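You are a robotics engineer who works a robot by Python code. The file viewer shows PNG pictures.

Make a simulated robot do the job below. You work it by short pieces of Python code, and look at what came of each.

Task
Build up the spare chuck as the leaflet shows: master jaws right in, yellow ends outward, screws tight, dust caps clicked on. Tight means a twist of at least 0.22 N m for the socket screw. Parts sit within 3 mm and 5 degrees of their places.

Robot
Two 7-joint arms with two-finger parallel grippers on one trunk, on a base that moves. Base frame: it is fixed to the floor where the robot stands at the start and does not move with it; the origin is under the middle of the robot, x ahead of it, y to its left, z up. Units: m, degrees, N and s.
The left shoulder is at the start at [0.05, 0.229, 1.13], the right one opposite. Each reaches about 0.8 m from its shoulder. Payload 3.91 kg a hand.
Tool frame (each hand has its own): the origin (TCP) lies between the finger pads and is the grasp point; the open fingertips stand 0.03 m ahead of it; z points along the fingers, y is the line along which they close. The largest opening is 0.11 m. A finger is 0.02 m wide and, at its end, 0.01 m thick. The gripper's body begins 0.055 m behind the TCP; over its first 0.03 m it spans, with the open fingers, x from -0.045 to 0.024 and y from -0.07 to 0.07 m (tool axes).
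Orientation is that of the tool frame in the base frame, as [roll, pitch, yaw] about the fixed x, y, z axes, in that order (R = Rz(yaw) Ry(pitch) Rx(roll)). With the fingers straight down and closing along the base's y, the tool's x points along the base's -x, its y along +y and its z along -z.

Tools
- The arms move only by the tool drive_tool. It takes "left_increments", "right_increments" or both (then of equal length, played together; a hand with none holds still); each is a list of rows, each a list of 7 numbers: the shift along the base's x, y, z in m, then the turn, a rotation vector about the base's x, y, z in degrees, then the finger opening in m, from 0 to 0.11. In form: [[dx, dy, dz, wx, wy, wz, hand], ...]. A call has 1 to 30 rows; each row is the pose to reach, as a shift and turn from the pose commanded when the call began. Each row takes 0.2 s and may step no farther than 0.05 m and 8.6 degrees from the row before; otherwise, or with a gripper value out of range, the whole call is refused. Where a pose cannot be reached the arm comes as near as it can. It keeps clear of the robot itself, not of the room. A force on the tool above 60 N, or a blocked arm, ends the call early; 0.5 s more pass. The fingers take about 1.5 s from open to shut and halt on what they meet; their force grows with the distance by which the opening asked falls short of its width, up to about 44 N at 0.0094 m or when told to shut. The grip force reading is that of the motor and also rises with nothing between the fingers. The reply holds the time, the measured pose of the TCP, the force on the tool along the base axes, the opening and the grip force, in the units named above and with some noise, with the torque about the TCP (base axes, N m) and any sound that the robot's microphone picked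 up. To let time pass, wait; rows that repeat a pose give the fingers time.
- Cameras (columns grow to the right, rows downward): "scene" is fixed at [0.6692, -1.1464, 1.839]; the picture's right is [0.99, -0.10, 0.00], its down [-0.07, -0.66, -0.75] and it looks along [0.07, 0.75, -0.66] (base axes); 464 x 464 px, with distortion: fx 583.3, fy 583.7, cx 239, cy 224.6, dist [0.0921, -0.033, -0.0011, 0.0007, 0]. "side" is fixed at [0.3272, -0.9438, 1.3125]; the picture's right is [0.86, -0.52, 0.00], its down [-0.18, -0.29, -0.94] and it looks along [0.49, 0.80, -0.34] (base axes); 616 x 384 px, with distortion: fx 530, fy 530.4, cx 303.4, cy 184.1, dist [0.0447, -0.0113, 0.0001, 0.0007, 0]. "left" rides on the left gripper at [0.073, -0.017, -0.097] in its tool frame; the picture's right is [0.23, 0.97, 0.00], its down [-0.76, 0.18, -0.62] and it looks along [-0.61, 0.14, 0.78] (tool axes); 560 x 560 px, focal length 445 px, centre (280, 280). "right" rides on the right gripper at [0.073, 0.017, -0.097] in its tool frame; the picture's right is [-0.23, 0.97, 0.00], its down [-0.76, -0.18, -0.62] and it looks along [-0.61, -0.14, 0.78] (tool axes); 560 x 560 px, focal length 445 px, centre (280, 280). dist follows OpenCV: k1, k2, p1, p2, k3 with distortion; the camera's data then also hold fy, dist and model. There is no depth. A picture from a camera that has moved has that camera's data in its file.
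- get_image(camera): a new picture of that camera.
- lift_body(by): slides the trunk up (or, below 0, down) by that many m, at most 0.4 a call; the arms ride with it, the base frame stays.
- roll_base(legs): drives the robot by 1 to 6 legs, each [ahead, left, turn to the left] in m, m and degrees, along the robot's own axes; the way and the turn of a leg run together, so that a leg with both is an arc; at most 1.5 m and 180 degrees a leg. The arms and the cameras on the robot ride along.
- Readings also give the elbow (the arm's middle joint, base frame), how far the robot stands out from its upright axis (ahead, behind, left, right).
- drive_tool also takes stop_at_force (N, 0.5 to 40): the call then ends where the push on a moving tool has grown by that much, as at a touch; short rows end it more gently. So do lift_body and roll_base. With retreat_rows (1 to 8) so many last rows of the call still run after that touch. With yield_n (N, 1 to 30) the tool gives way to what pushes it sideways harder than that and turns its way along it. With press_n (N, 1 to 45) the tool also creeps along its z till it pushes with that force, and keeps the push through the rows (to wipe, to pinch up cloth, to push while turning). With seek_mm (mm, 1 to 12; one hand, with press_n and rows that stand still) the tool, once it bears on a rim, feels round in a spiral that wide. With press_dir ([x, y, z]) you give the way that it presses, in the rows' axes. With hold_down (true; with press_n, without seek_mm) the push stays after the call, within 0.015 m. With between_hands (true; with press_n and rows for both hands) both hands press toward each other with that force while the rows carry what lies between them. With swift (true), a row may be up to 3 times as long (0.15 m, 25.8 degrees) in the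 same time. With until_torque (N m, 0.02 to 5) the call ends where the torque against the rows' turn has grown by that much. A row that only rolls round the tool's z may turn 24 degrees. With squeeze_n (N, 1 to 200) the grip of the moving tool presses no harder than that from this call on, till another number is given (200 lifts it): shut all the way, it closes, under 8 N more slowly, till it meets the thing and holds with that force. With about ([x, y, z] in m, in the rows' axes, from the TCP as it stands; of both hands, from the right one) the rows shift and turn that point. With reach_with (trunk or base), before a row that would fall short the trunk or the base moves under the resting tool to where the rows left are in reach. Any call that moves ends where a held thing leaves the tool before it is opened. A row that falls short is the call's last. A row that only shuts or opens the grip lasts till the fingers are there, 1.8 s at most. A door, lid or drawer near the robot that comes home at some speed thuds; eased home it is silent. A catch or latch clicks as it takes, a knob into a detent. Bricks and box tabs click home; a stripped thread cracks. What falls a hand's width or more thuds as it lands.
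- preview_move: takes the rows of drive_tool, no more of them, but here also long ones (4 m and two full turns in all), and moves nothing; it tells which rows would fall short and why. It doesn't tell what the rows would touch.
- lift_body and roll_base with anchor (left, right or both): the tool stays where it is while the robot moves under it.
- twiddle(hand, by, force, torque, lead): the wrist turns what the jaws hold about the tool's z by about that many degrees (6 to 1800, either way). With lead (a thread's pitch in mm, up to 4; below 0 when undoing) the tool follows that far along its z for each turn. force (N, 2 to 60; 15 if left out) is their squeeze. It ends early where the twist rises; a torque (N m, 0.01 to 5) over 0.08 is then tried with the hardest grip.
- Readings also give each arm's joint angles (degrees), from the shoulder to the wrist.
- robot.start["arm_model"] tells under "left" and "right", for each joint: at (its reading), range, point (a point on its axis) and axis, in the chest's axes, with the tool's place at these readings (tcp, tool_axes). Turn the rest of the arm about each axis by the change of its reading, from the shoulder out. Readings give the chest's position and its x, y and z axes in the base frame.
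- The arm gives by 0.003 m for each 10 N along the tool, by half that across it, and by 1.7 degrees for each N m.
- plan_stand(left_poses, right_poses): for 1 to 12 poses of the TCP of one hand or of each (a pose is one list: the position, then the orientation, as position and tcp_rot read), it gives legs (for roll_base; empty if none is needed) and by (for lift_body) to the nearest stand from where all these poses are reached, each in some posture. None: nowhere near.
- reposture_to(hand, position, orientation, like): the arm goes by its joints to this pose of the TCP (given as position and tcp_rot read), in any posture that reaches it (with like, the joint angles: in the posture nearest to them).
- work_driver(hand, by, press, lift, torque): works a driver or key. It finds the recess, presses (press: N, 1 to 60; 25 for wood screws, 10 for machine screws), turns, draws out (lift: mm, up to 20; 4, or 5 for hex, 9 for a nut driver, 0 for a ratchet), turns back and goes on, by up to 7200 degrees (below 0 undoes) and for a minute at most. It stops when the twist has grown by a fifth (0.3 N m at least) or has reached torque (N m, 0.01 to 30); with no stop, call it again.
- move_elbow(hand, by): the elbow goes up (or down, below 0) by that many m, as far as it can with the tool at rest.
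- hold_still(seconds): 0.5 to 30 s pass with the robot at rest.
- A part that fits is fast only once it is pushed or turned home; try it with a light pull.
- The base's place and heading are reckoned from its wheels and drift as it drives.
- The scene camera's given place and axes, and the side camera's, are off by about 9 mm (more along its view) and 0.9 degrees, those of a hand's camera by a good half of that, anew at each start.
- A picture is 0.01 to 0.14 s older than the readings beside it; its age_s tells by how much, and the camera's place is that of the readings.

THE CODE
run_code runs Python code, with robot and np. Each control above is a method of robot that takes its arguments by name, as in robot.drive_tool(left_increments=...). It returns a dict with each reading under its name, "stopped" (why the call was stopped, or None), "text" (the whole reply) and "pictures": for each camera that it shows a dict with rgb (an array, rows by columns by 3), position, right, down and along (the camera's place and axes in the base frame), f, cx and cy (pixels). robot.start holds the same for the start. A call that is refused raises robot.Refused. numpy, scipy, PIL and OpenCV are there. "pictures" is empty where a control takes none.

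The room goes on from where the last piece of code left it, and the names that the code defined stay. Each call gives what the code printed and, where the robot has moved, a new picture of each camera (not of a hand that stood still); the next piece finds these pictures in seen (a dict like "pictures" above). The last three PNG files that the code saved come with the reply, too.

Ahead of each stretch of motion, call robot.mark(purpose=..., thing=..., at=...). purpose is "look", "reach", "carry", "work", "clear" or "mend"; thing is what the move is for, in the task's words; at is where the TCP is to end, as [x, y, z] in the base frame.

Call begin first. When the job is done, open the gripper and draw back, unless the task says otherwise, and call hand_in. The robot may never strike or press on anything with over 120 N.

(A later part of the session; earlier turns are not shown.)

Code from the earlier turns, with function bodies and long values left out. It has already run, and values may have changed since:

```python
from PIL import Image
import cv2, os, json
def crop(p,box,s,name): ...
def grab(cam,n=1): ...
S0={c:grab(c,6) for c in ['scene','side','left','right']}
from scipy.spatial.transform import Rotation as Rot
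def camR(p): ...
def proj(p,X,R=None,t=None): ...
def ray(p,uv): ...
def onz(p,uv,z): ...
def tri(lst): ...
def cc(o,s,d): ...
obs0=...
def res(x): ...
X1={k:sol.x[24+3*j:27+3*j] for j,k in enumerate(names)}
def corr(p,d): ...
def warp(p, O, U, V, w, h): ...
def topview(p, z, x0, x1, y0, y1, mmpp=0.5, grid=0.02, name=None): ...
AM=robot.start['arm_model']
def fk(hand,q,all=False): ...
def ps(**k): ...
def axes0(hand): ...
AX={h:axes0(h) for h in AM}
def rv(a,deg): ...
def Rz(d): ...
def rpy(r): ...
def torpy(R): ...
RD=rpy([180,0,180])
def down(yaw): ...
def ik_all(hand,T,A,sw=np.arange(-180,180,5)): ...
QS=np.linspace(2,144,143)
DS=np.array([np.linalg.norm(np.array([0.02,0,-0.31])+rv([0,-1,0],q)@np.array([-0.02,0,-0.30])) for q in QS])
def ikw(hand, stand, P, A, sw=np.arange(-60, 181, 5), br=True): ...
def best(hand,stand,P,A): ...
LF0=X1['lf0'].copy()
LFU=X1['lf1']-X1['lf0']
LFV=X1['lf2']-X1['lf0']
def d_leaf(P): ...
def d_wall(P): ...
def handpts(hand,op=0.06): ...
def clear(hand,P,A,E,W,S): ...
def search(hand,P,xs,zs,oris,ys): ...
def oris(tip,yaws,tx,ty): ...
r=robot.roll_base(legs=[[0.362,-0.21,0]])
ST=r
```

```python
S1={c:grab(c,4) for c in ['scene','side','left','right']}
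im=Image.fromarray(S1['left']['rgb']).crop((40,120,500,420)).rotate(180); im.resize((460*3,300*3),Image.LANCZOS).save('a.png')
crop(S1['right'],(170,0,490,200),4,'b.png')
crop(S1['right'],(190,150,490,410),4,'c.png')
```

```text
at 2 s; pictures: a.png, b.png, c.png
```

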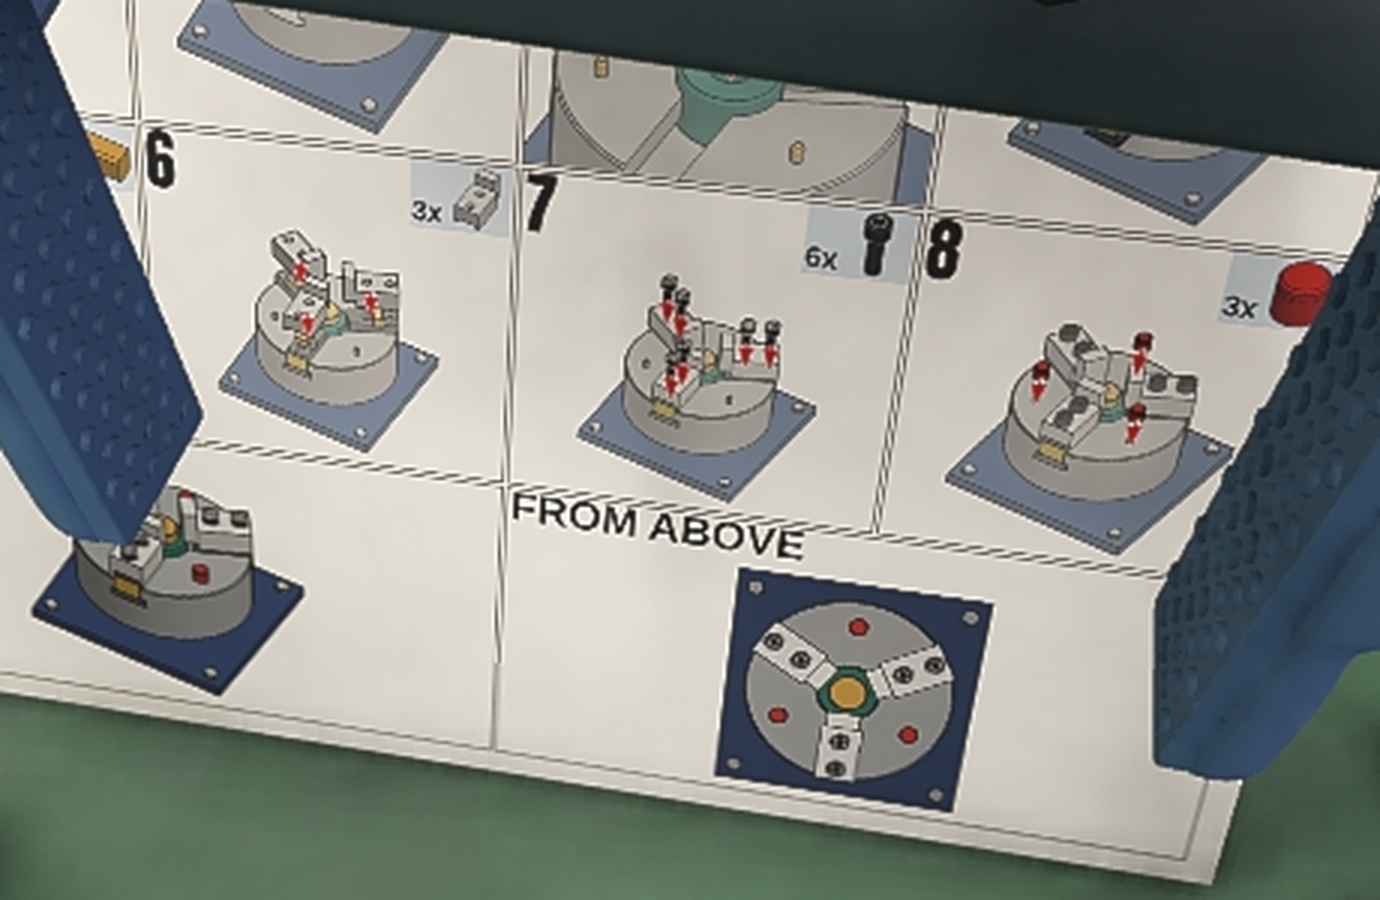

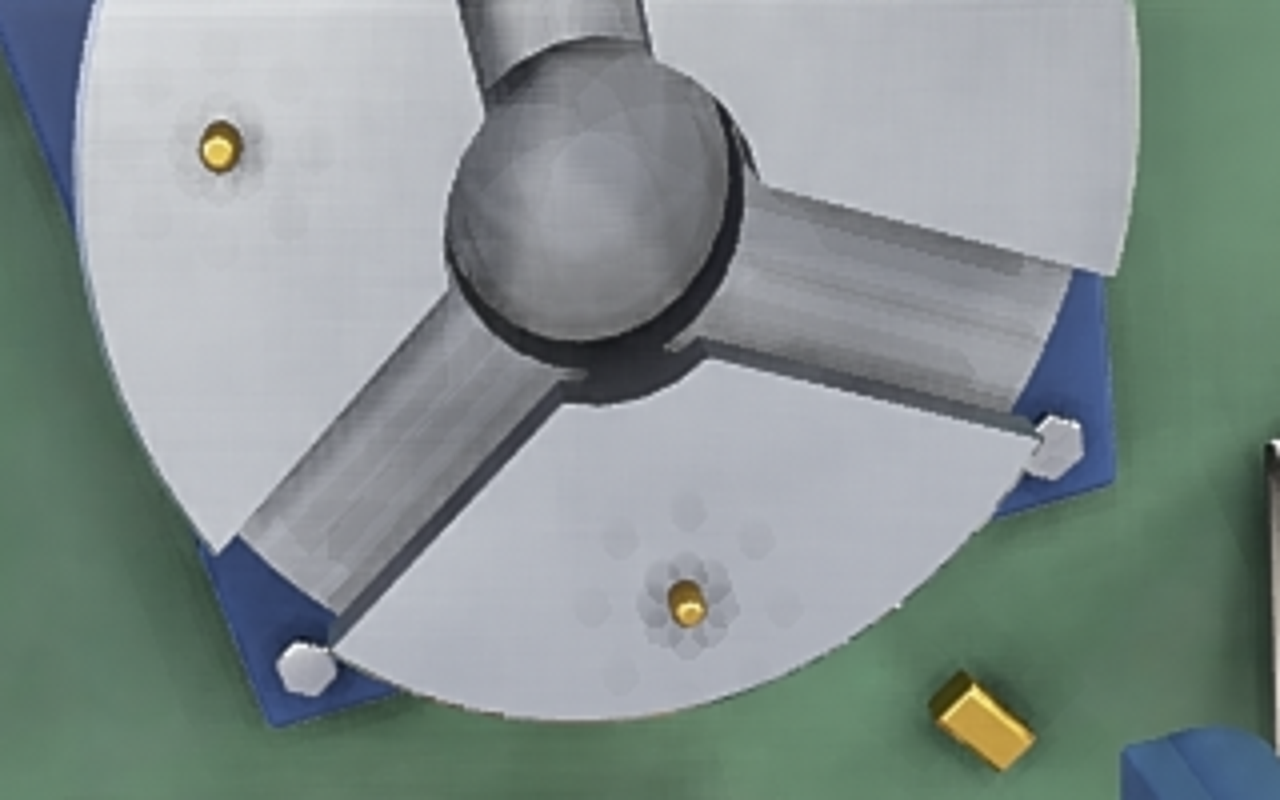

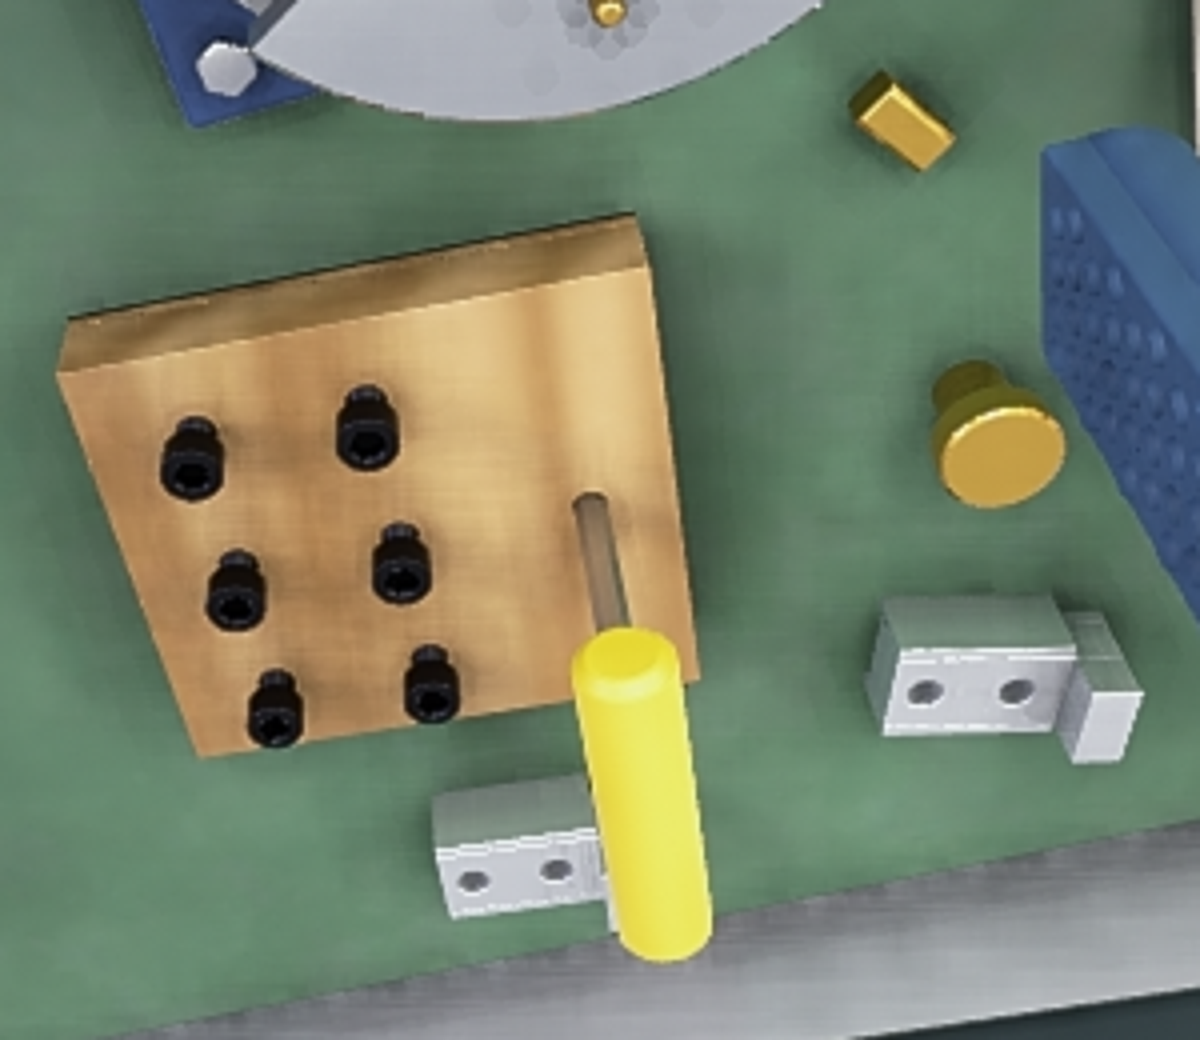

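```python
def tcp(r,h): return np.array(r[h+'_position']),rpy(r[h+'_tcp_rot'])
def chest(r): return np.array(r['chest position']),np.array(r['chest axes']).T
def fkw(r,h):
    c,Rc=chest(r); T,A=fk(h,r[h+'_joint angles']); return c+Rc@T,Rc@A
for r_,SS in((robot.start,S0),(ST,S1)):
    for h in('left','right'):
        for nm,(P,A) in (('read',tcp(r_,h)),('fk',fkw(r_,h))):
            for p in (r_['pictures'].get(h),SS[h]):
                if p is not None: print(h,nm,P,A.T@(p['position']-P),A.T@p['along'],A.T@p['right'])
print(seen.keys(), seen['left']['position'])
crop(S1['scene'],(0,0,280,464),3,'a.png'); crop(S1['side'],(150,0,450,160),4,'b.png')
```

```text
left read [0.3807 0.1679 1.1108] [ 0.0722 -0.0157 -0.0942] [-0.6077  0.1406  0.7816] [0.2265 0.974  0.0009]
left read [0.3807 0.1679 1.1108] [ 0.0722 -0.0157 -0.0942] [-0.6077  0.1406  0.7816] [0.2265 0.974  0.0009]
left fk [0.3806 0.1694 1.1075] [ 0.0721 -0.0171 -0.0975] [-0.608   0.1393  0.7816] [0.2256 0.9742 0.0019]
left fk [0.3806 0.1694 1.1075] [ 0.0721 -0.0171 -0.0975] [-0.608   0.1393  0.7816] [0.2256 0.9742 0.0019]
right read [ 0.3897 -0.1464  1.1291] [ 0.0724  0.0174 -0.0992] [-0.6061 -0.1447  0.7821] [-0.2289  0.9734  0.0027]
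right read [ 0.3897 -0.1464  1.1291] [ 0.0724  0.0174 -0.0992] [-0.6061 -0.1447  0.7821] [-0.2289  0.9734  0.0027]
right fk [ 0.3899 -0.1456  1.1288] [ 0.0726  0.0163 -0.0995] [-0.6062 -0.1416  0.7826] [-0.2276  0.9737 -0.0001]
right fk [ 0.3899 -0.1456  1.1288] [ 0.0726  0.0163 -0.0995] [-0.6062 -0.1416  0.7826] [-0.2276  0.9737 -0.0001]
left read [ 0.7386 -0.0436  1.1089] [ 0.073  -0.0172 -0.0961] [-0.6069  0.1401  0.7825] [0.2261 0.9741 0.0009]
left fk [ 0.7383 -0.0442  1.1067] [ 0.0728 -0.0168 -0.0983] [-0.6067  0.1416  0.7823] [0.2283 0.9736 0.0007]
right read [ 0.7456 -0.3589  1.1286] [ 0.0726  0.0181 -0.0982] [-0.6064 -0.1415  0.7824] [-0.2278  0.9737 -0.0005]
right fk [ 0.7445 -0.3593  1.1278] [ 0.0715  0.0184 -0.0991] [-0.6065 -0.1404  0.7826] [-0.2269  0.9739 -0.0011]
dict_keys(['scene', 'right', 'left', 'side']) [ 0.6656 -0.0605  1.2051]
at 2 s; pictures: a.png, b.png
```

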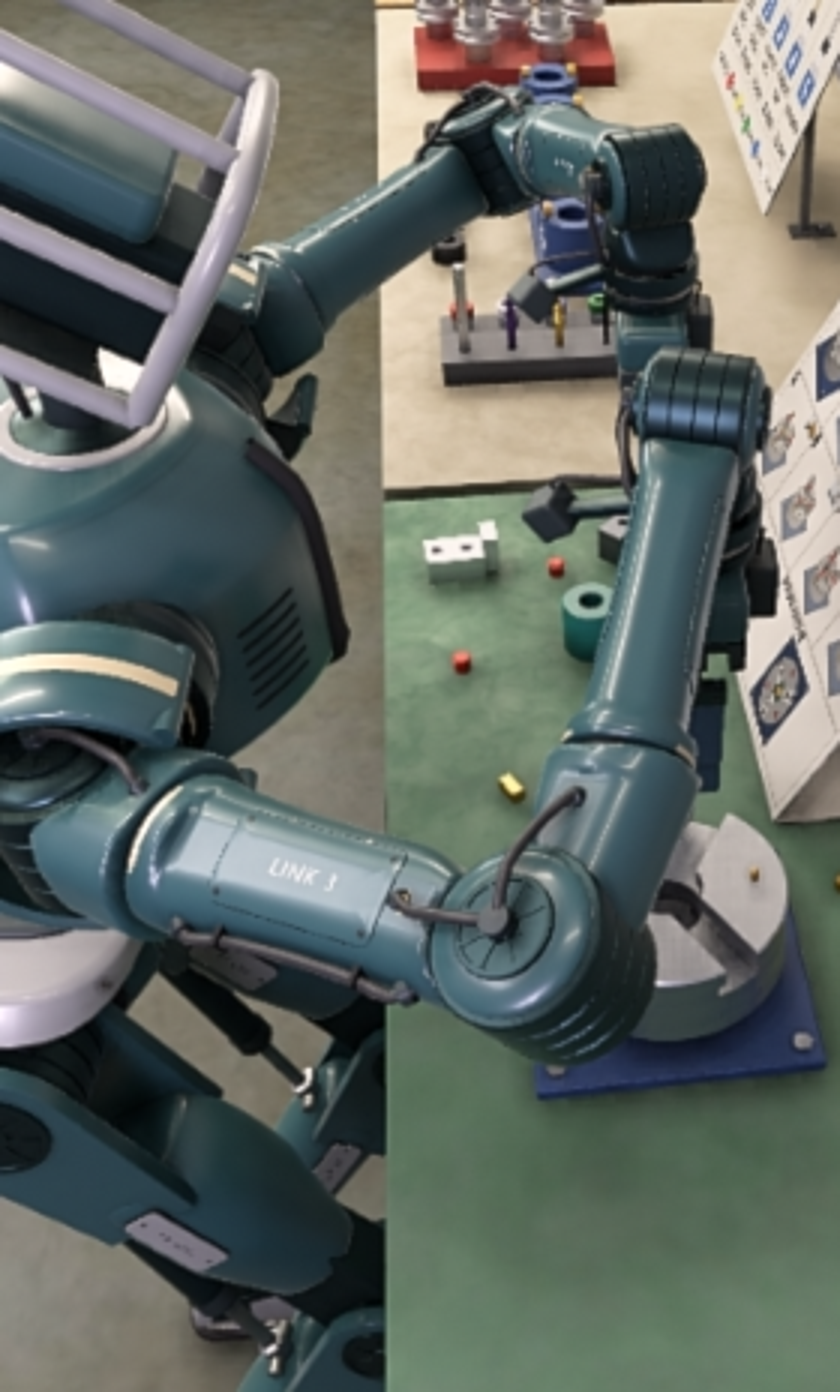

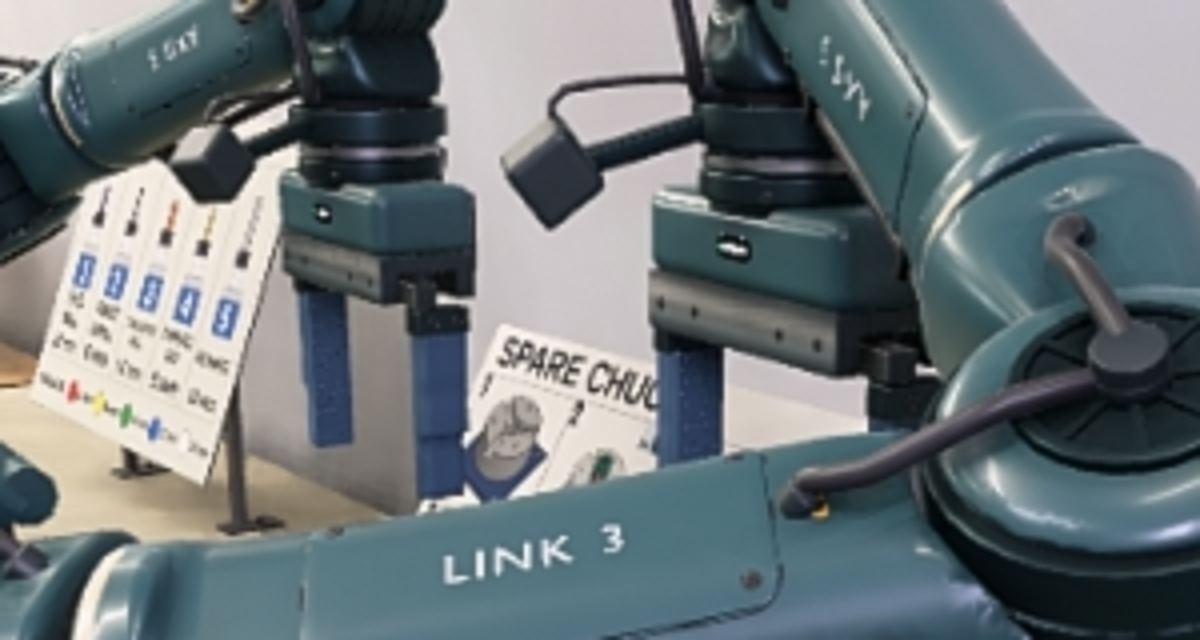

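```python
from scipy.spatial.transform import Slerp
from scipy.ndimage import gaussian_filter1d, map_coordinates, gaussian_filter
def _mount(sg):
    al=np.array([-0.6067,0.1412*sg,0.7823]); al/=np.linalg.norm(al); rt=np.array([0.2267*sg,0.974,0]); rt-=al*(rt@al); rt/=np.linalg.norm(rt)
    return np.array([0.0727,-0.017*sg,-0.097]),np.array([rt,np.cross(al,rt),al]).T
MT={'left':_mount(1),'right':_mount(-1)}
def handpose(p,h):
    t,R=MT[h]; A=camR(p)@R.T; return np.array(p['position'])-A@t,A
def now(h):
    return handpose(robot.get_image(camera=h)['pictures'][h],h)
GR={'left':0.11,'right':0.11}
def rvec(R): return Rot.from_matrix(R).as_rotvec(degrees=True)
def yawof(A): return np.degrees(np.arctan2(-A[1,0],-A[0,0]))
def mkpath(P0,A0,g0,wps,v=0.04,w=7.5,blend=0.02,n=None,ease=True):
    # wps: list of (P,A or None,grip or None); returns list of (P,A,g)
    Ps=[np.array(P0,float)];As=[A0];gs=[g0]
    for P,A,g in wps:
        Ps.append(Ps[-1] if P is None else np.array(P,float)); As.append(As[-1] if A is None else A); gs.append(gs[-1] if g is None else g)
    L=[max(np.linalg.norm(Ps[i+1]-Ps[i])/v,np.linalg.norm(rvec(As[i+1]@As[i].T))/w,1e-3) for i in range(len(wps))]
    s=np.r_[0,np.cumsum(L)]; N=600; t=np.linspace(0,s[-1],N)
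    X=np.stack([np.interp(t,s,np.array(Ps)[:,k]) for k in range(3)],1); G=np.interp(t,s,gs)
    Q=Slerp(s,Rot.from_matrix(np.array(As)))(t).as_quat()
    for i in range(1,N):
        if Q[i]@Q[i-1]<0: Q[i]=-Q[i]
    if blend>0 and len(wps)>1:
        sg=min(blend/v/s[-1]*N/2,N/8); m=int(4*sg)+1
        def sm(Y):
            Yp=np.r_[2*Y[0]-Y[m:0:-1],Y,2*Y[-1]-Y[-2:-m-2:-1]]; return gaussian_filter1d(Yp,sg,axis=0)[m:-m]
        X=sm(X); Q=sm(Q)
    ta=min(2.0,s[-1]) if ease else 0
    n=n or max(int(np.ceil(s[-1]+ta)),2)
    u=np.arange(1,n+1)/n
    if ease:
        a=min(0.5,2.0/n); vv=1/(1-a)
        u=np.where(u<a,vv*u*u/(2*a),np.where(u>1-a,1-vv*(1-u)**2/(2*a),vv*(u-a/2)))
    out=[]
    for k in u:
        f=k*(N-1); i=min(int(f),N-2); f-=i
        out.append((X[i]*(1-f)+X[i+1]*f,Rot.from_quat(Q[i]*(1-f)+Q[i+1]*f).as_matrix(),G[i]*(1-f)+G[i+1]*f))
    return out
def torows(P0,A0,pts):
    rows=[];pw=np.zeros(3)
    for P,A,g in pts:
        w=rvec(A@A0.T); nw=np.linalg.norm(w)
        if nw>1e-6:
            w2=w*(nw-360)/nw
            if np.linalg.norm(w2-pw)<np.linalg.norm(w-pw): w=w2
        pw=w; rows.append([round(float(x),5) for x in list(P-P0)+list(w)+[min(max(g,0),0.11)]])
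    return rows
def brief(r,h):
    keys=['time',h+'_position',h+'_tcp_rot',h+'_wrist_force',h+'_wrist_torque',h+'_grip_width',h+'_gripper_force',h+'_joint angles',h+'_elbow']
    print('STOP:',r['stopped']) if r.get('stopped') else None
    print(' | '.join(str(r.get(k)) for k in keys))
    known=('time','left_','right_','trunk travel','robot x','stands out','chest ')
    ex=[l for l in r['text'].split('\n') if not l.startswith(known)]
    if ex: print('  >>',ex)
def plan(h,wps,**k):
    P0,A0=now(h); return torows(P0,A0,mkpath(P0,A0,GR[h],wps,**k))
def prev(h,wps,**k):
    rows=plan(h,wps,**k); print(len(rows),robot.preview_move(**{h+'_increments':rows[:30]})['text']); return rows
def drive(h,rows,quiet=False,**k):
    global ST
    r=robot.drive_tool(**{h+'_increments':rows},**k); GR[h]=rows[-1][6]; ST=r
    if not quiet: brief(r,h)
    return r
def go(h,wps,v=0.04,w=7.5,blend=0.02,n=None,ease=True,check=True,**k):
    P0,A0=now(h); pts=mkpath(P0,A0,GR[h],wps,v=v,w=w,blend=blend,n=n,ease=ease)
    while pts:
        part,pts=pts[:30],pts[30:]
        rows=torows(P0,A0,part)
        if check:
            t=robot.preview_move(**{h+'_increments':rows})['text']
            if 'short' in t: print('NOT MOVED:',t); return None
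        r=drive(h,rows,**k); P0,A0=part[-1][:2]
        if r['stopped']: break
    P,A=now(h); print('  cam-tcp',P,'yaw %.2f'%yawof(A),'z-axis',A[:,2])
    return r
V={}; STAND=1
def view(name,h,n=3):
    p=grab(h,n); p['hand']=h; p['stand']=STAND; V[name]=p; return p
for h in('left','right'):
    V[h[0]+'0']=dict(S0[h],hand=h,stand=0); V[h[0]+'1']=dict(S1[h],hand=h,stand=1)
print(now('left'))
print('bush in l1',onz(S1['left'],(428,31),0.868),'bFR',onz(S1['left'],(27,97),0.835),onz(S1['right'],(170+1053/4,446/4),0.835))
robot.mark(purpose='reach',thing='centre bush',at=[0.70,0.041,0.97])
go('left',[([0.70,0.041,0.97],down(0),0.08)]); view('l2','left');
```

```text
(array([ 0.7383, -0.044 ,  1.108 ]), array([[-1.    ,  0.0076, -0.0017],
       [ 0.0076,  1.    ,  0.0008],
       [ 0.0017,  0.0008, -1.    ]]))
bush in l1 [0.6973 0.0486 0.868 ] bFR [ 0.814 -0.234  0.835] [ 0.8258 -0.2406  0.835 ]
4.5 | [0.6999, 0.0429, 0.9715] | [-180.0, 0.1, 179.9] | [0.0, -0.5, 0.3] | [0.0, 0.01, 0.02] | 0.0795 | 0.1 | [93.6, 68.1, -87.0, 129.9, -84.9, 93.8, -117.5] | [0.5429, 0.3006, 1.1376]
  >> ["left joints allow a turn about the tool's z of: [50.0, -290.0]"]
  cam-tcp [0.6998 0.0428 0.9711] yaw -0.09 z-axis [ 0.0025 -0.002  -1.    ]
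at 5 s; pictures: scene, left, side
```

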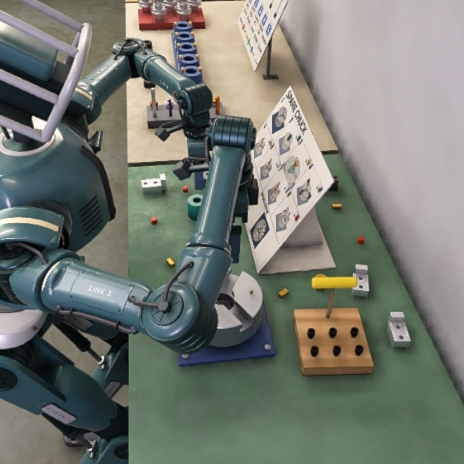

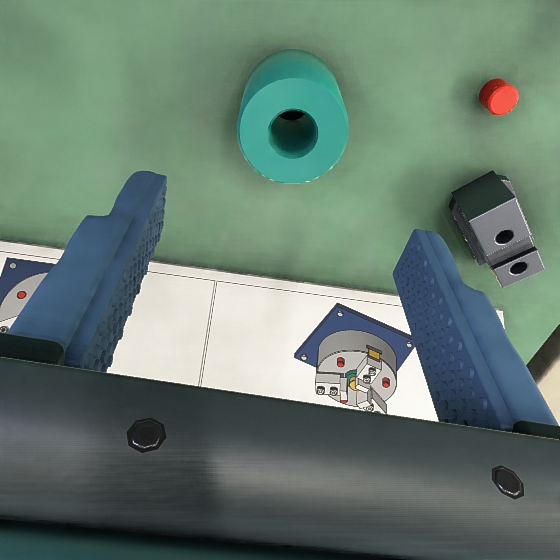

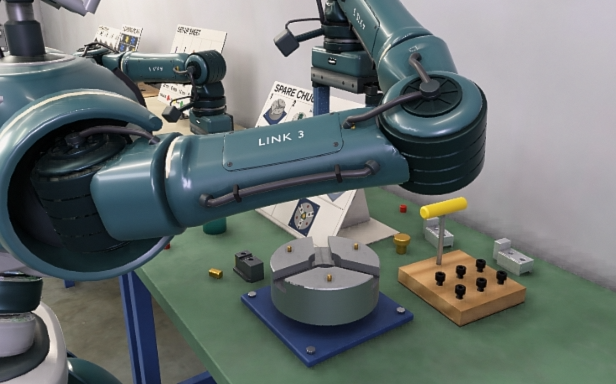

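```python
def tiles(lst,name,s=8,hw=30,cols=4,marks=None):
    # lst: (img-or-view,(u,v),label)
    T=[]
    for i,(p,uv,lab) in enumerate(lst):
        im=p['rgb'] if isinstance(p,dict) else p
        u0,v0=int(round(uv[0]))-hw,int(round(uv[1]))-hw
        t=np.array(Image.fromarray(im).crop((u0,v0,u0+2*hw,v0+2*hw)).resize((2*hw*s,2*hw*s),Image.BICUBIC))
        for k in range(2*hw):
            if (u0+k)%5==0:
                cv2.line(t,(k*s,0),(k*s,6),(255,255,0),1)
                if (u0+k)%10==0: cv2.putText(t,str(u0+k),(k*s-12,18),0,0.4,(255,255,0),1)
            if (v0+k)%5==0:
                cv2.line(t,(0,k*s),(6,k*s),(255,255,0),1)
                if (v0+k)%10==0: cv2.putText(t,str(v0+k),(8,k*s+4),0,0.4,(255,255,0),1)
        c=(int((uv[0]-u0)*s),int((uv[1]-v0)*s)); cv2.drawMarker(t,c,(255,0,255),cv2.MARKER_CROSS,9,1)
        cv2.putText(t,lab,(40,2*hw*s-8),0,0.5,(255,255,255),1); T.append(t)
    while len(T)%cols: T.append(np.zeros_like(T[0]))
    Image.fromarray(np.vstack([np.hstack(T[i:i+cols]) for i in range(0,len(T),cols)])).save(name)
def toolcam(h):
    t,R=MT[h]; return dict(position=t,right=R[:,0],down=R[:,1],along=R[:,2],f=445.3,cx=280.,cy=280.)
L=[]
for nm,h,g in(('l0','left',0.1098),('l2','left',0.0795),('r0','right',0.11)):
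    for sy in(-1,1):
        uv=proj(toolcam(h),np.array([[0.01,sy*g/2,0.03],[-0.01,sy*g/2,0.03]])); print(nm,sy,uv.ravel())
        L.append((V[nm],uv.mean(0),nm))
tiles(L,'a.png',s=5,hw=50,cols=3)
```

```text
l0 -1 [107.5804 151.6511 108.0885 209.5196]
l0 1 [448.4583 223.906  423.0137 270.6652]
l2 -1 [159.2988 162.6137 155.5104 218.727 ]
l2 1 [405.7476 214.8527 383.2472 262.9441]
r0 -1 [111.2639 223.9649 136.7273 270.7154]
r0 1 [452.7665 151.5776 452.2292 209.4579]
at 5 s; pictures: a.png
```

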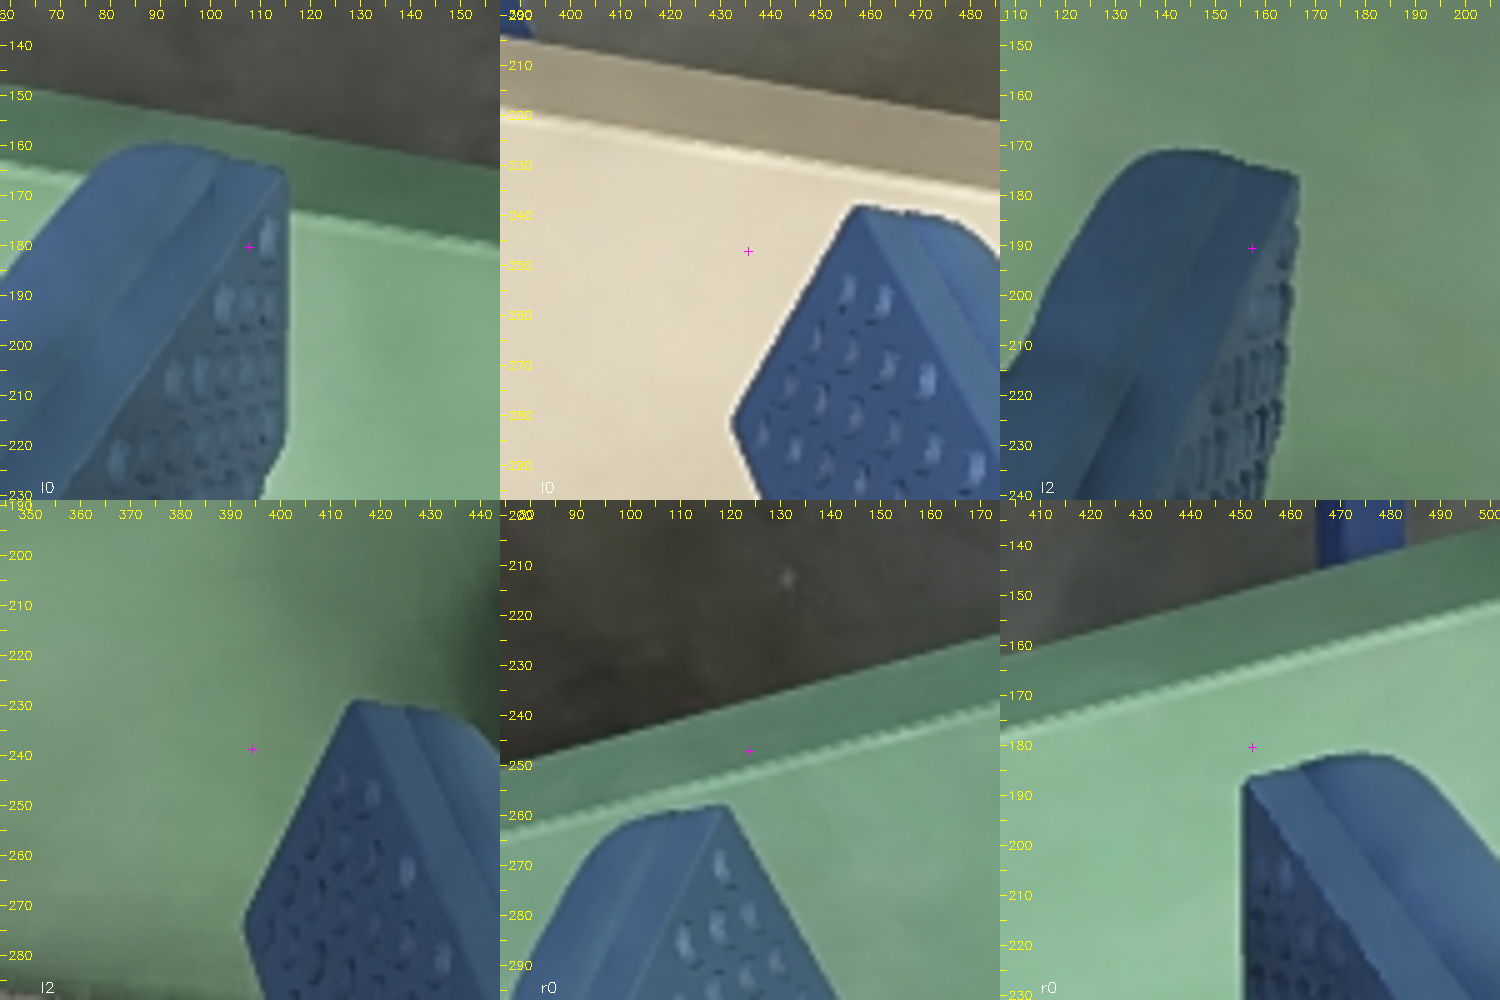

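```python
crop(V['l2'],(220,30,560,300),4,'a.png')
crop(V['l1'],(340,0,560,280),5,'b.png')
tiles([(V['l0'],(146,435),'l'),(V['l0'],(508,482),'l'),(V['r0'],(94,505),'r'),(V['r0'],(434,461),'r'),(V['r0'],(143,299),'r'),(V['r0'],(451,238),'r'),(V['l2'],(320,345),'l2'),(V['l2'],(385,345),'l2')],'c.png',s=5,hw=36,cols=4)
```

```text
at 5 s; pictures: a.png, b.png, c.png
```

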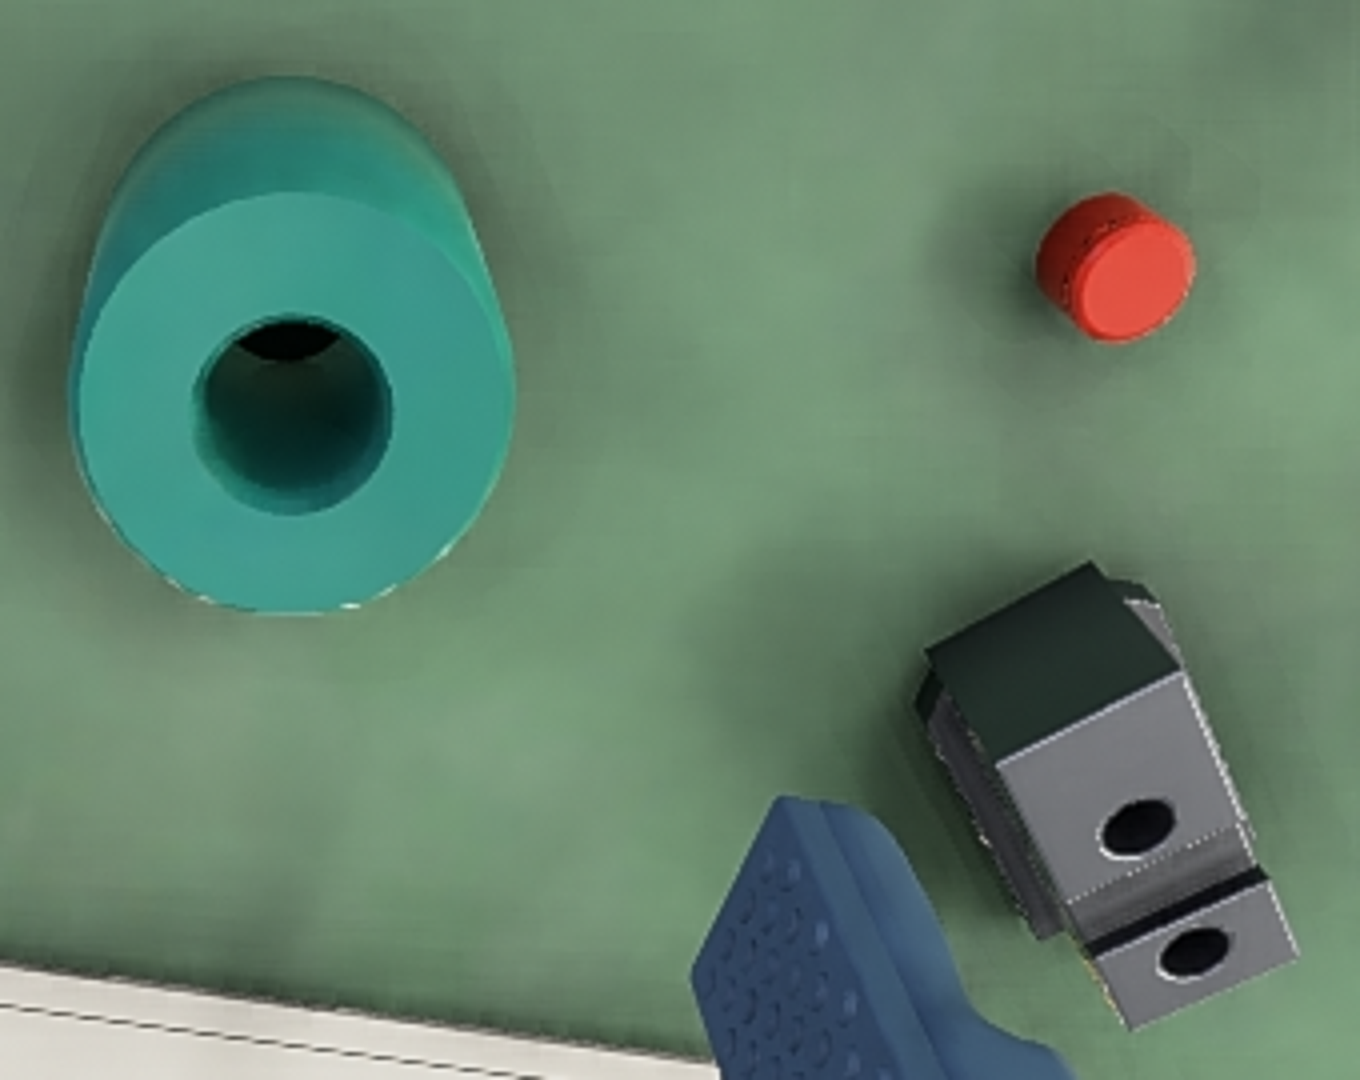

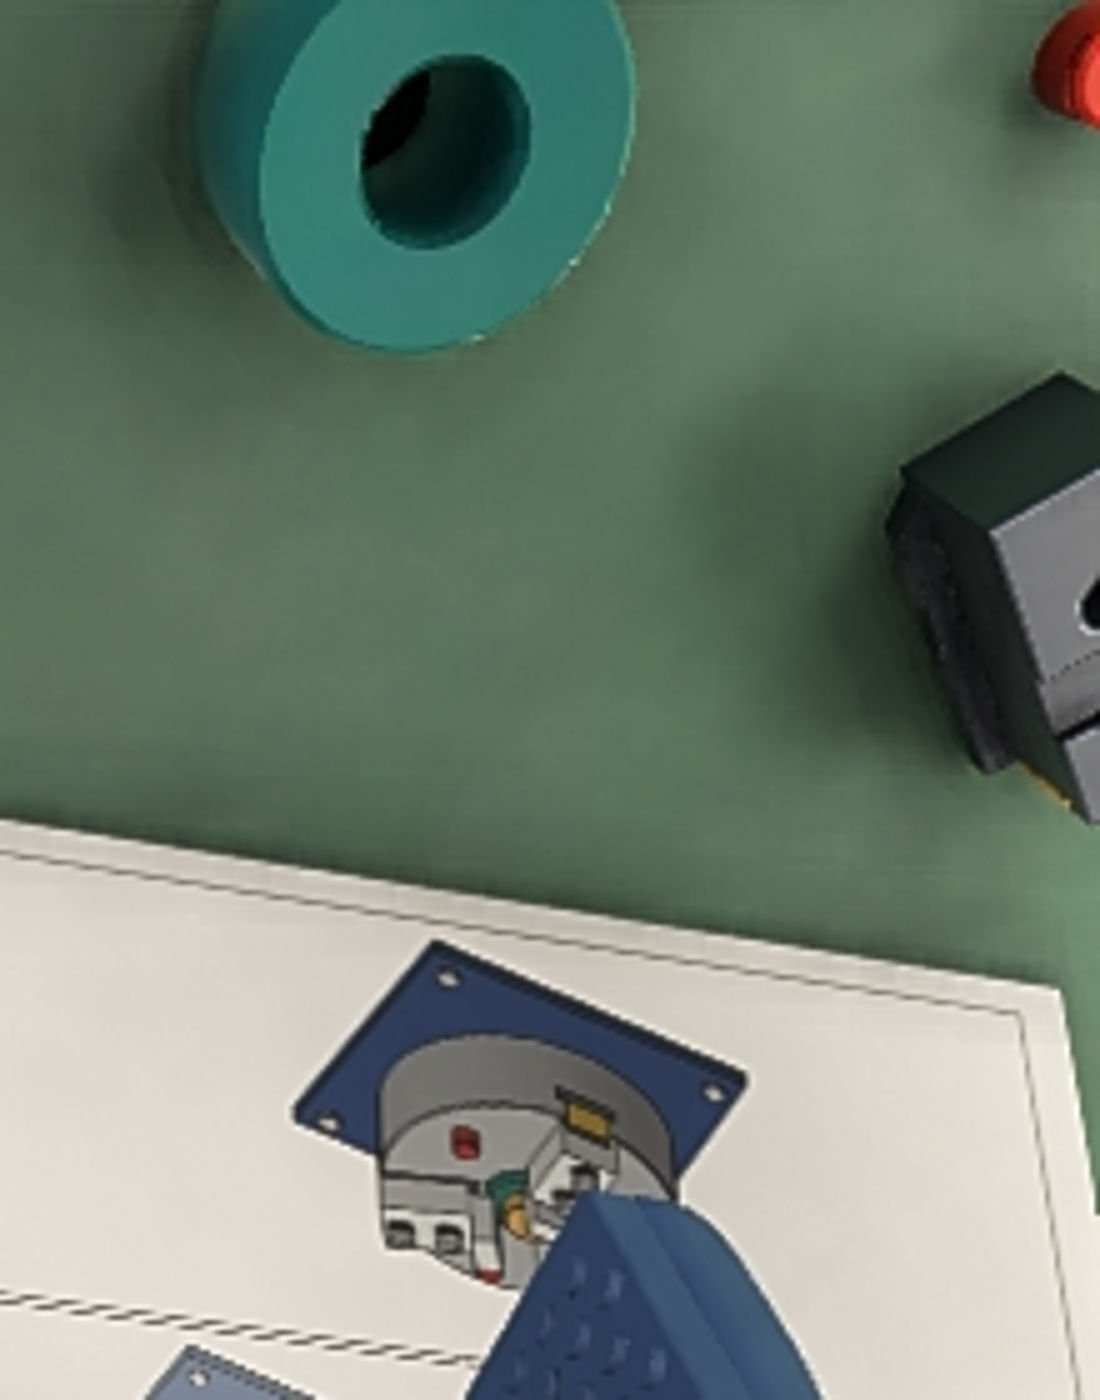

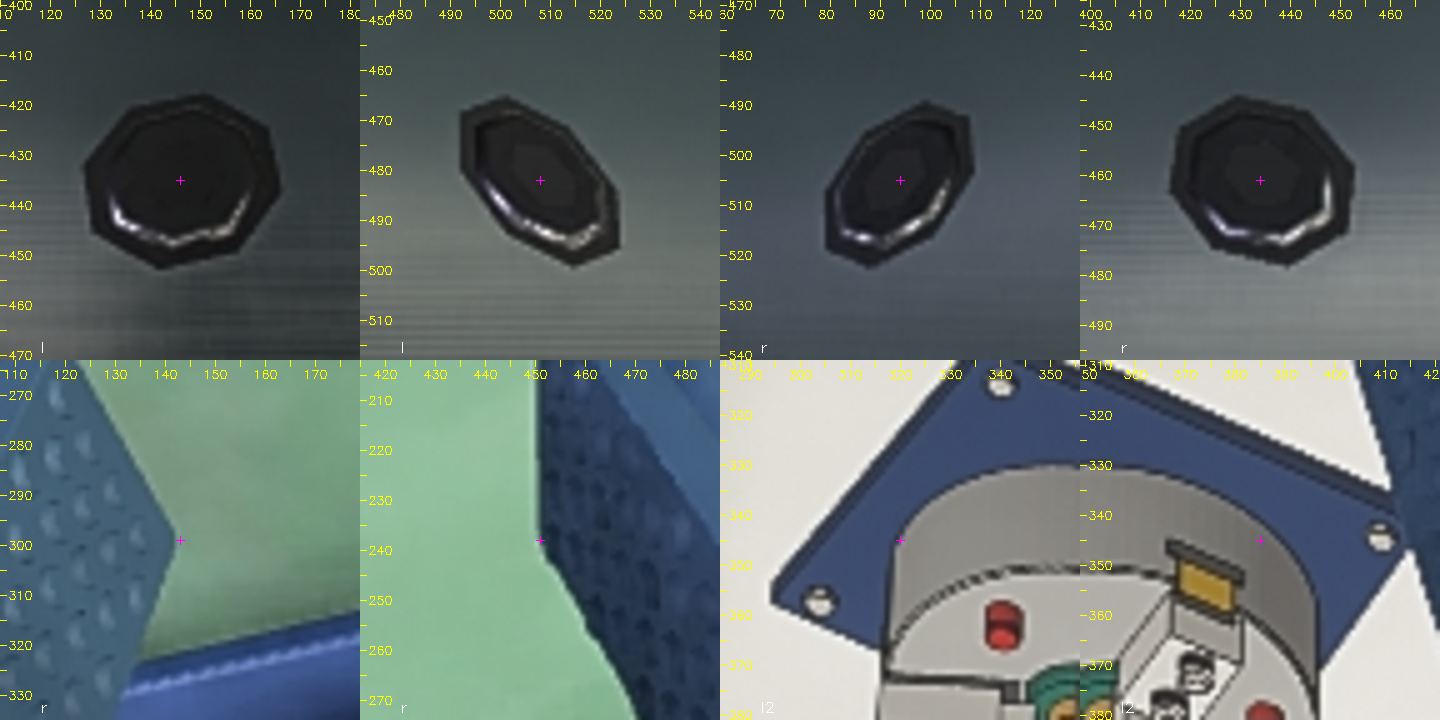

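```python
V['scene']=dict(S0['scene'],hand=None,stand=0); V['side']=dict(S0['side'],hand=None,stand=0)
OBS={'scene':dict(obs0['scene']),'side':dict(obs0['side']),'r0':dict(obs0['right']),'l0':dict(obs0['left'])}
OBS['r0']['bFR']=np.array([100+734/4,240+640/4])
OBS['l0'].update(cc((60,200),5,dict(m2a=(706,828),m2b=(789,789),m2d=(936,915),m2e=(722,731),m2f=(804,688))))
OBS['l1']=cc((340,0),5,dict(bush=(446,152),m2a=(992,531),m2e=(901,470),m2f=(1061,372),d1=(448,977),d2=(328,1121),d3=(713,1091),d4=(465,1143),lf1=(1059,991)))
OBS['l1'].update(cc((0,0),1,dict(bFR=(27,97.5),key2=(19.5,165),lf0=(96.3,125.6))))
OBS['l2']=cc((220,30),4,dict(bush=(293,415),cap1=(1135,284),m2i=(1137,828),m2o=(1195,953),m2a=(997,765),m2b=(1183,671),m2d=(1298,956),m2e=(923,652),m2f=(1090,562)))
OBS['l2'].update(cc((0,0),1,dict(d1=(340.2,313.8),d2=(303.8,357),d3=(408.8,344.3),d4=(340.8,362))))
OBS['r1']=cc((170,0),4,dict(nC=(217,150),nB=(690,611),bNR=(306,668),bFR=(1053,446),lf0=(1272,441)))
OBS['r1'].update(cc((190,150),4,dict(s4=(192,472),s1=(367,441),s5=(236,605),s2=(402,577),s6=(276,723),s3=(432,697),wb0=(57,373),wb2=(650,266),wb1=(198,757),wb3=(699,680),plug=(1002,457),t2o=(925,691),t2i=(1017,690),t3o=(473,880),t3i=(556,869),key2=(913,126))))
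OBS['scene'].update(cc((125,150),4,dict(t2i=(942,513),t2o=(944,546),key2=(634,567))))
OBS['side'].update(cc((110,170),3,dict(plug=(876,202))))
# tool-fixed: (hand, kind, sy, sx, g, uv)
TOBS=[('left',-1,1,0.1098,(116,165.5)),('left',-1,-1,0.1098,(116,218.5)),('left',1,1,0.1098,(456.5,237.8)),('left',1,-1,0.1098,(432,281.7)),
('left',-1,1,0.0795,(166.5,176)),('left',1,1,0.0795,(414.5,228.8)),('left',1,-1,0.0795,(392.4,273.8)),
('right',-1,1,0.11,(119.5,257.7)),('right',-1,-1,0.11,(142.5,298.5)),('right',1,1,0.11,(450.3,186.7)),('right',1,-1,0.11,(450.7,238))]
SOBS=[('left',-1,(146.2,435.2)),('left',1,(507.9,482.3)),('right',-1,(93.8,505.6)),('right',1,(434.4,461))]
ZG=[('nA','nB','nC'),('bNL','bNR','bFL','bFR'),('cap1','cap2','cap3'),('m1o','m1i','m2i','m2o','m2a','m2b','m2d'),('t1o','t1i','t3i','t3o','t2i','t2o'),('s1','s2','s3','s4','s5','s6'),('wb0','wb1','wb2','wb3'),('key1','key2'),('m2e','m2f')]
CAL={'left':np.zeros(6),'right':np.zeros(6),'scene':np.zeros(6),'side':np.zeros(6)}; SO={0:np.zeros(6)}; VN={}; PT={}; FP=np.array([0.0095,0.03,0.0,0.024,0.02,-0.06])
SC={0:np.zeros(3),1:np.array([0.356,-0.21,1.0])}
def s2m(s,so=None):
    so=SO[s] if so is None else so; R=Rot.from_rotvec(so[3:]).as_matrix(); return R,SC[s]+so[:3]-R@SC[s]
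def vpose(p,cal,so,vn=None):
    R=camR(p); t=np.array(p['position']); t=t+R@cal[:3]; R=R@Rot.from_rotvec(cal[3:]).as_matrix()
    if so is not None:
        Rs,ts=s2m(p['stand'],so); R=Rs@R; t=Rs@t+ts
    if vn is not None: t=t+vn[:3]; R=Rot.from_rotvec(vn[3:]).as_matrix()@R
    return R,t
def withpose(p,R,t):
    q=dict(p); q['position']=t; q['right'],q['down'],q['along']=R.T; return q
def cam(name,frame='stand'):
    p=V[name]; h=p['hand'] or name
    if frame=='tool':
        tc=toolcam(h); tc['rgb']=p['rgb']; return withpose(tc,*vpose(tc,CAL[h],None))
    if frame=='stand' and p['hand'] and p['stand']==STAND: return withpose(p,*vpose(p,CAL[h],None))
    R,t=vpose(p,CAL[h],SO.get(p['stand'],np.zeros(6)),VN.get(name))
    if frame=='stand':
        Rs,ts=s2m(STAND); R=Rs.T@R; t=Rs.T@(t-ts)
    return withpose(p,R,t)
def pt(k):
    Rs,ts=s2m(STAND); return Rs.T@(PT[k]-ts)
def BA(verbose=True,vs=(0.0005,0.0008)):
    global FP
    cnt={}
    for v in OBS:
        for k in OBS[v]: cnt[k]=cnt.get(k,0)+1
    names=sorted(k for k in cnt if cnt[k]>1)
    for v in OBS: SO.setdefault(V[v]['stand'],np.zeros(6))
    for k in names:
        if k not in PT: PT[k]=tri([(cam(v,'map'),OBS[v][k]) for v in OBS if k in OBS[v]])
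    st=[s for s in SO if s!=0]; hv=[v for v in OBS if V[v]['hand']]
    blocks=[('c',c,CAL[c]) for c in CAL]+[('s',s,SO[s]) for s in st]+[('v',v,VN.get(v,np.zeros(6))) for v in hv]+[('p',k,PT[k]) for k in names]+[('f',0,FP)]
    idx={};o=0
    for a,b,c in blocks: idx[a,b]=slice(o,o+len(c)); o+=len(c)
    x0=np.concatenate([c for a,b,c in blocks])
    items=[]
    def add(deps,fn): items.append((np.concatenate([np.arange(o)[idx[d]] for d in deps]),fn))
    for c in CAL:
        sg=np.repeat([0.006,0.012] if c in('scene','side') else [0.004,0.007],3); add([('c',c)],lambda x,c=c,sg=sg:x[idx['c',c]]/sg)
    for s in st: add([('s',s)],lambda x,s=s:x[idx['s',s]]/np.array([0.02,0.02,0.0007,0.001,0.001,0.02]))
    for v in hv: add([('v',v)],lambda x,v=v:x[idx['v',v]]/np.repeat(vs,3))
    add([('f',0)],lambda x:(x[idx['f',0]]-[0.0095,0.03,0,0.024,0.02,-0.06])/[0.001,0.001,0.0005,0.002,0.02,0.02])
    for v in OBS:
        p=V[v]; ks=[k for k in OBS[v] if k in names]
        if not ks: continue
        U=np.array([OBS[v][k] for k in ks]); c=p['hand'] or v; s=p['stand']
        def fn(x,v=v,p=p,ks=ks,U=U,c=c,s=s):
            R,t=vpose(p,x[idx['c',c]],x[idx['s',s]] if s else None,x[idx['v',v]] if p['hand'] else None)
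            e=((proj(p,np.array([x[idx['p',k]] for k in ks]),R,t)-U)/0.5).ravel(); return e/(1+(e/2)**2)**0.25
        add([('c',c)]+([('s',s)] if s else [])+([('v',v)] if p['hand'] else [])+[('p',k) for k in ks],fn)
    for g in ZG:
        g=[k for k in g if k in names]
        if len(g)>1: add([('p',k) for k in g],lambda x,g=g:(lambda z:(z-z.mean())/0.0003)(np.array([x[idx['p',k]][2] for k in g])))
    for h in('left','right'):
        def fn(x,h=h):
            f=x[idx['f',0]]; tc=toolcam(h); R,t=vpose(tc,x[idx['c',h]],None)
            X=[[sx*f[0],sy*(g/2+f[2]),f[1]] for hh,sy,sx,g,uv in TOBS if hh==h]+[[f[3],sy*f[4],f[5]] for hh,sy,uv in SOBS if hh==h]
            U=[k[-1] for k in TOBS if k[0]==h]+[k[-1] for k in SOBS if k[0]==h]
            return ((proj(tc,np.array(X),R,t)-np.array(U))/0.7).ravel()
        add([('c',h),('f',0)],fn)
    x=x0.copy()
    for it in range(12):
        J=[];r=[]
        for dep,fn in items:
            r0=fn(x); Jb=np.zeros((len(r0),o))
            for j in dep:
                x[j]+=1e-6; Jb[:,j]=(fn(x)-r0)/1e-6; x[j]-=1e-6
            J.append(Jb); r.append(r0)
        J=np.vstack(J); rr=np.concatenate(r); H=J.T@J; dx=-np.linalg.solve(H+1e-3*np.eye(o),J.T@rr); x+=dx
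        if np.abs(dx).max()<1e-5: break
    sd=np.sqrt(np.diag(np.linalg.inv(H+1e-3*np.eye(o))))
    for a,b,c in blocks:
        val=x[idx[a,b]].copy()
        if a=='c': CAL[b]=val
        elif a=='s': SO[b]=val
        elif a=='v': VN[b]=val
        elif a=='p': PT[b]=val
        else: FP=val
    u=np.repeat([1000,57.3],3)
    print('cost %.1f n %d par %d'%(rr@rr,len(rr),o),'FP',FP*1000)
    for c in (CAL if verbose else('left','right')): print(c,(CAL[c]*u).round(2),'+-',(sd[idx['c',c]]*u).round(2))
    for s in (st if verbose else st[-1:]): print('stand',s,(SO[s]*u).round(2),'+-',(sd[idx['s',s]]*u).round(2))
    for v in OBS:
        e={k:np.linalg.norm(proj(cam(v,'map'),PT[k])[0]-OBS[v][k]) for k in OBS[v] if k in names}
        if e and (verbose or v in hv[-4:]): print(v,'rms %.2f'%np.sqrt(np.mean(np.square(list(e.values())))),{k:round(float(a),1) for k,a in e.items() if a>1.3},(VN[v]*u).round(2) if v in VN else '')
BA()
for k in PT: print(k,pt(k),end='; ')
```

```text
cost 89.5 n 397 par 207 FP [  9.5228  29.6241   0.4043  23.1943  25.0779 -63.7032]
left [-2.38 -4.18 -0.64 -0.24 -0.09 -0.31] +- [0.26 0.68 1.14 0.13 0.09 0.07]
right [-1.59 -8.68 -5.1   0.35  0.15  0.6 ] +- [0.23 0.68 1.16 0.12 0.09 0.08]
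scene [ 0.25  5.62  4.89 -0.16  0.85 -1.1 ] +- [3.62 3.46 3.89 0.13 0.14 0.14]
side [ 2.64 -3.05  2.96 -0.6  -0.2   0.25] +- [2.76 2.43 2.42 0.13 0.15 0.09]
stand 1 [ 3.68 -3.16  0.29  0.02 -0.02 -0.14] +- [1.39 1.28 0.64 0.05 0.05 0.14]
scene rms 0.42 {} 
side rms 0.35 {} 
r0 rms 0.32 {} [-0.13  0.26 -0.12  0.02  0.01  0.02]
l0 rms 0.49 {} [ 0.1  -0.27  0.01 -0.02 -0.   -0.02]
l1 rms 0.25 {} [ 0.35  0.27  0.21  0.01 -0.03  0.01]
l2 rms 0.18 {} [-0.21  0.15  0.1   0.01  0.01  0.01]
r1 rms 0.27 {} [-0.13 -0.42 -0.17 -0.03  0.01 -0.01]
bFL [ 0.6431 -0.2467  0.8348]; bFR [ 0.8143 -0.2378  0.8346]; bNL [ 0.6516 -0.417   0.8347]; bNR [ 0.8227 -0.4083  0.8347]; bush [0.6952 0.0445 0.8684]; cap1 [0.6673 0.1486 0.8315]; cap2 [0.5819 0.0187 0.8316]; cap3 [ 1.1027 -0.0918  0.8315]; d1 [0.8208 0.1106 0.84  ]; d2 [0.8392 0.0885 0.8682]; d3 [0.8254 0.1604 0.8535]; d4 [0.8379 0.1137 0.8684]; key1 [ 0.6237 -0.1371  0.8299]; key2 [ 0.8796 -0.2537  0.8299]; lf0 [ 0.8299 -0.1877  0.8235]; lf1 [0.8046 0.2326 0.8235]; lf2 [ 0.9812 -0.1766  1.0842]; m1i [ 0.6788 -0.1703  0.8526]; m1o [ 0.6772 -0.1429  0.8525]; m2a [0.7261 0.1535 0.8523]; m2b [0.7072 0.1706 0.8523]; m2d [0.746  0.2136 0.8523]; m2e [0.7265 0.1531 0.8193]; m2f [0.7072 0.1702 0.8192]; m2i [0.731  0.1777 0.8525]; m2o [0.7491 0.1981 0.8524]; nA [ 0.6995 -0.2751  0.9182]; nB [ 0.7954 -0.324   0.9181]; nC [ 0.7048 -0.3826  0.9181]; pl0 [ 0.6399 -0.4317  0.827 ]; plug [ 0.9693 -0.2408  0.8508]; s1 [ 0.9134 -0.3976  0.8646]; s2 [ 0.9584 -0.3993  0.8646]; s3 [ 1.0033 -0.4013  0.8646]; s4 [ 0.9118 -0.4425  0.8646]; s5 [ 0.9567 -0.4444  0.8646]; s6 [ 1.0017 -0.446   0.8646]; t1i [0.5848 0.16   0.8436]; t1o [0.5591 0.1565 0.8436]; t2i [ 1.0633 -0.2371  0.8435]; t2o [ 1.0571 -0.2634  0.8435]; t3i [ 1.107  -0.3834  0.8435]; t3o [ 1.1046 -0.4096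  0.8436]; wb0 [ 0.8852 -0.4713  0.8464]; wb1 [ 1.0259 -0.4776  0.8464]; wb2 [ 0.8924 -0.3212  0.8463]; wb3 [ 1.0333 -0.3279  0.8462];
at 5 s; pictures: none, as the robot has not moved
```

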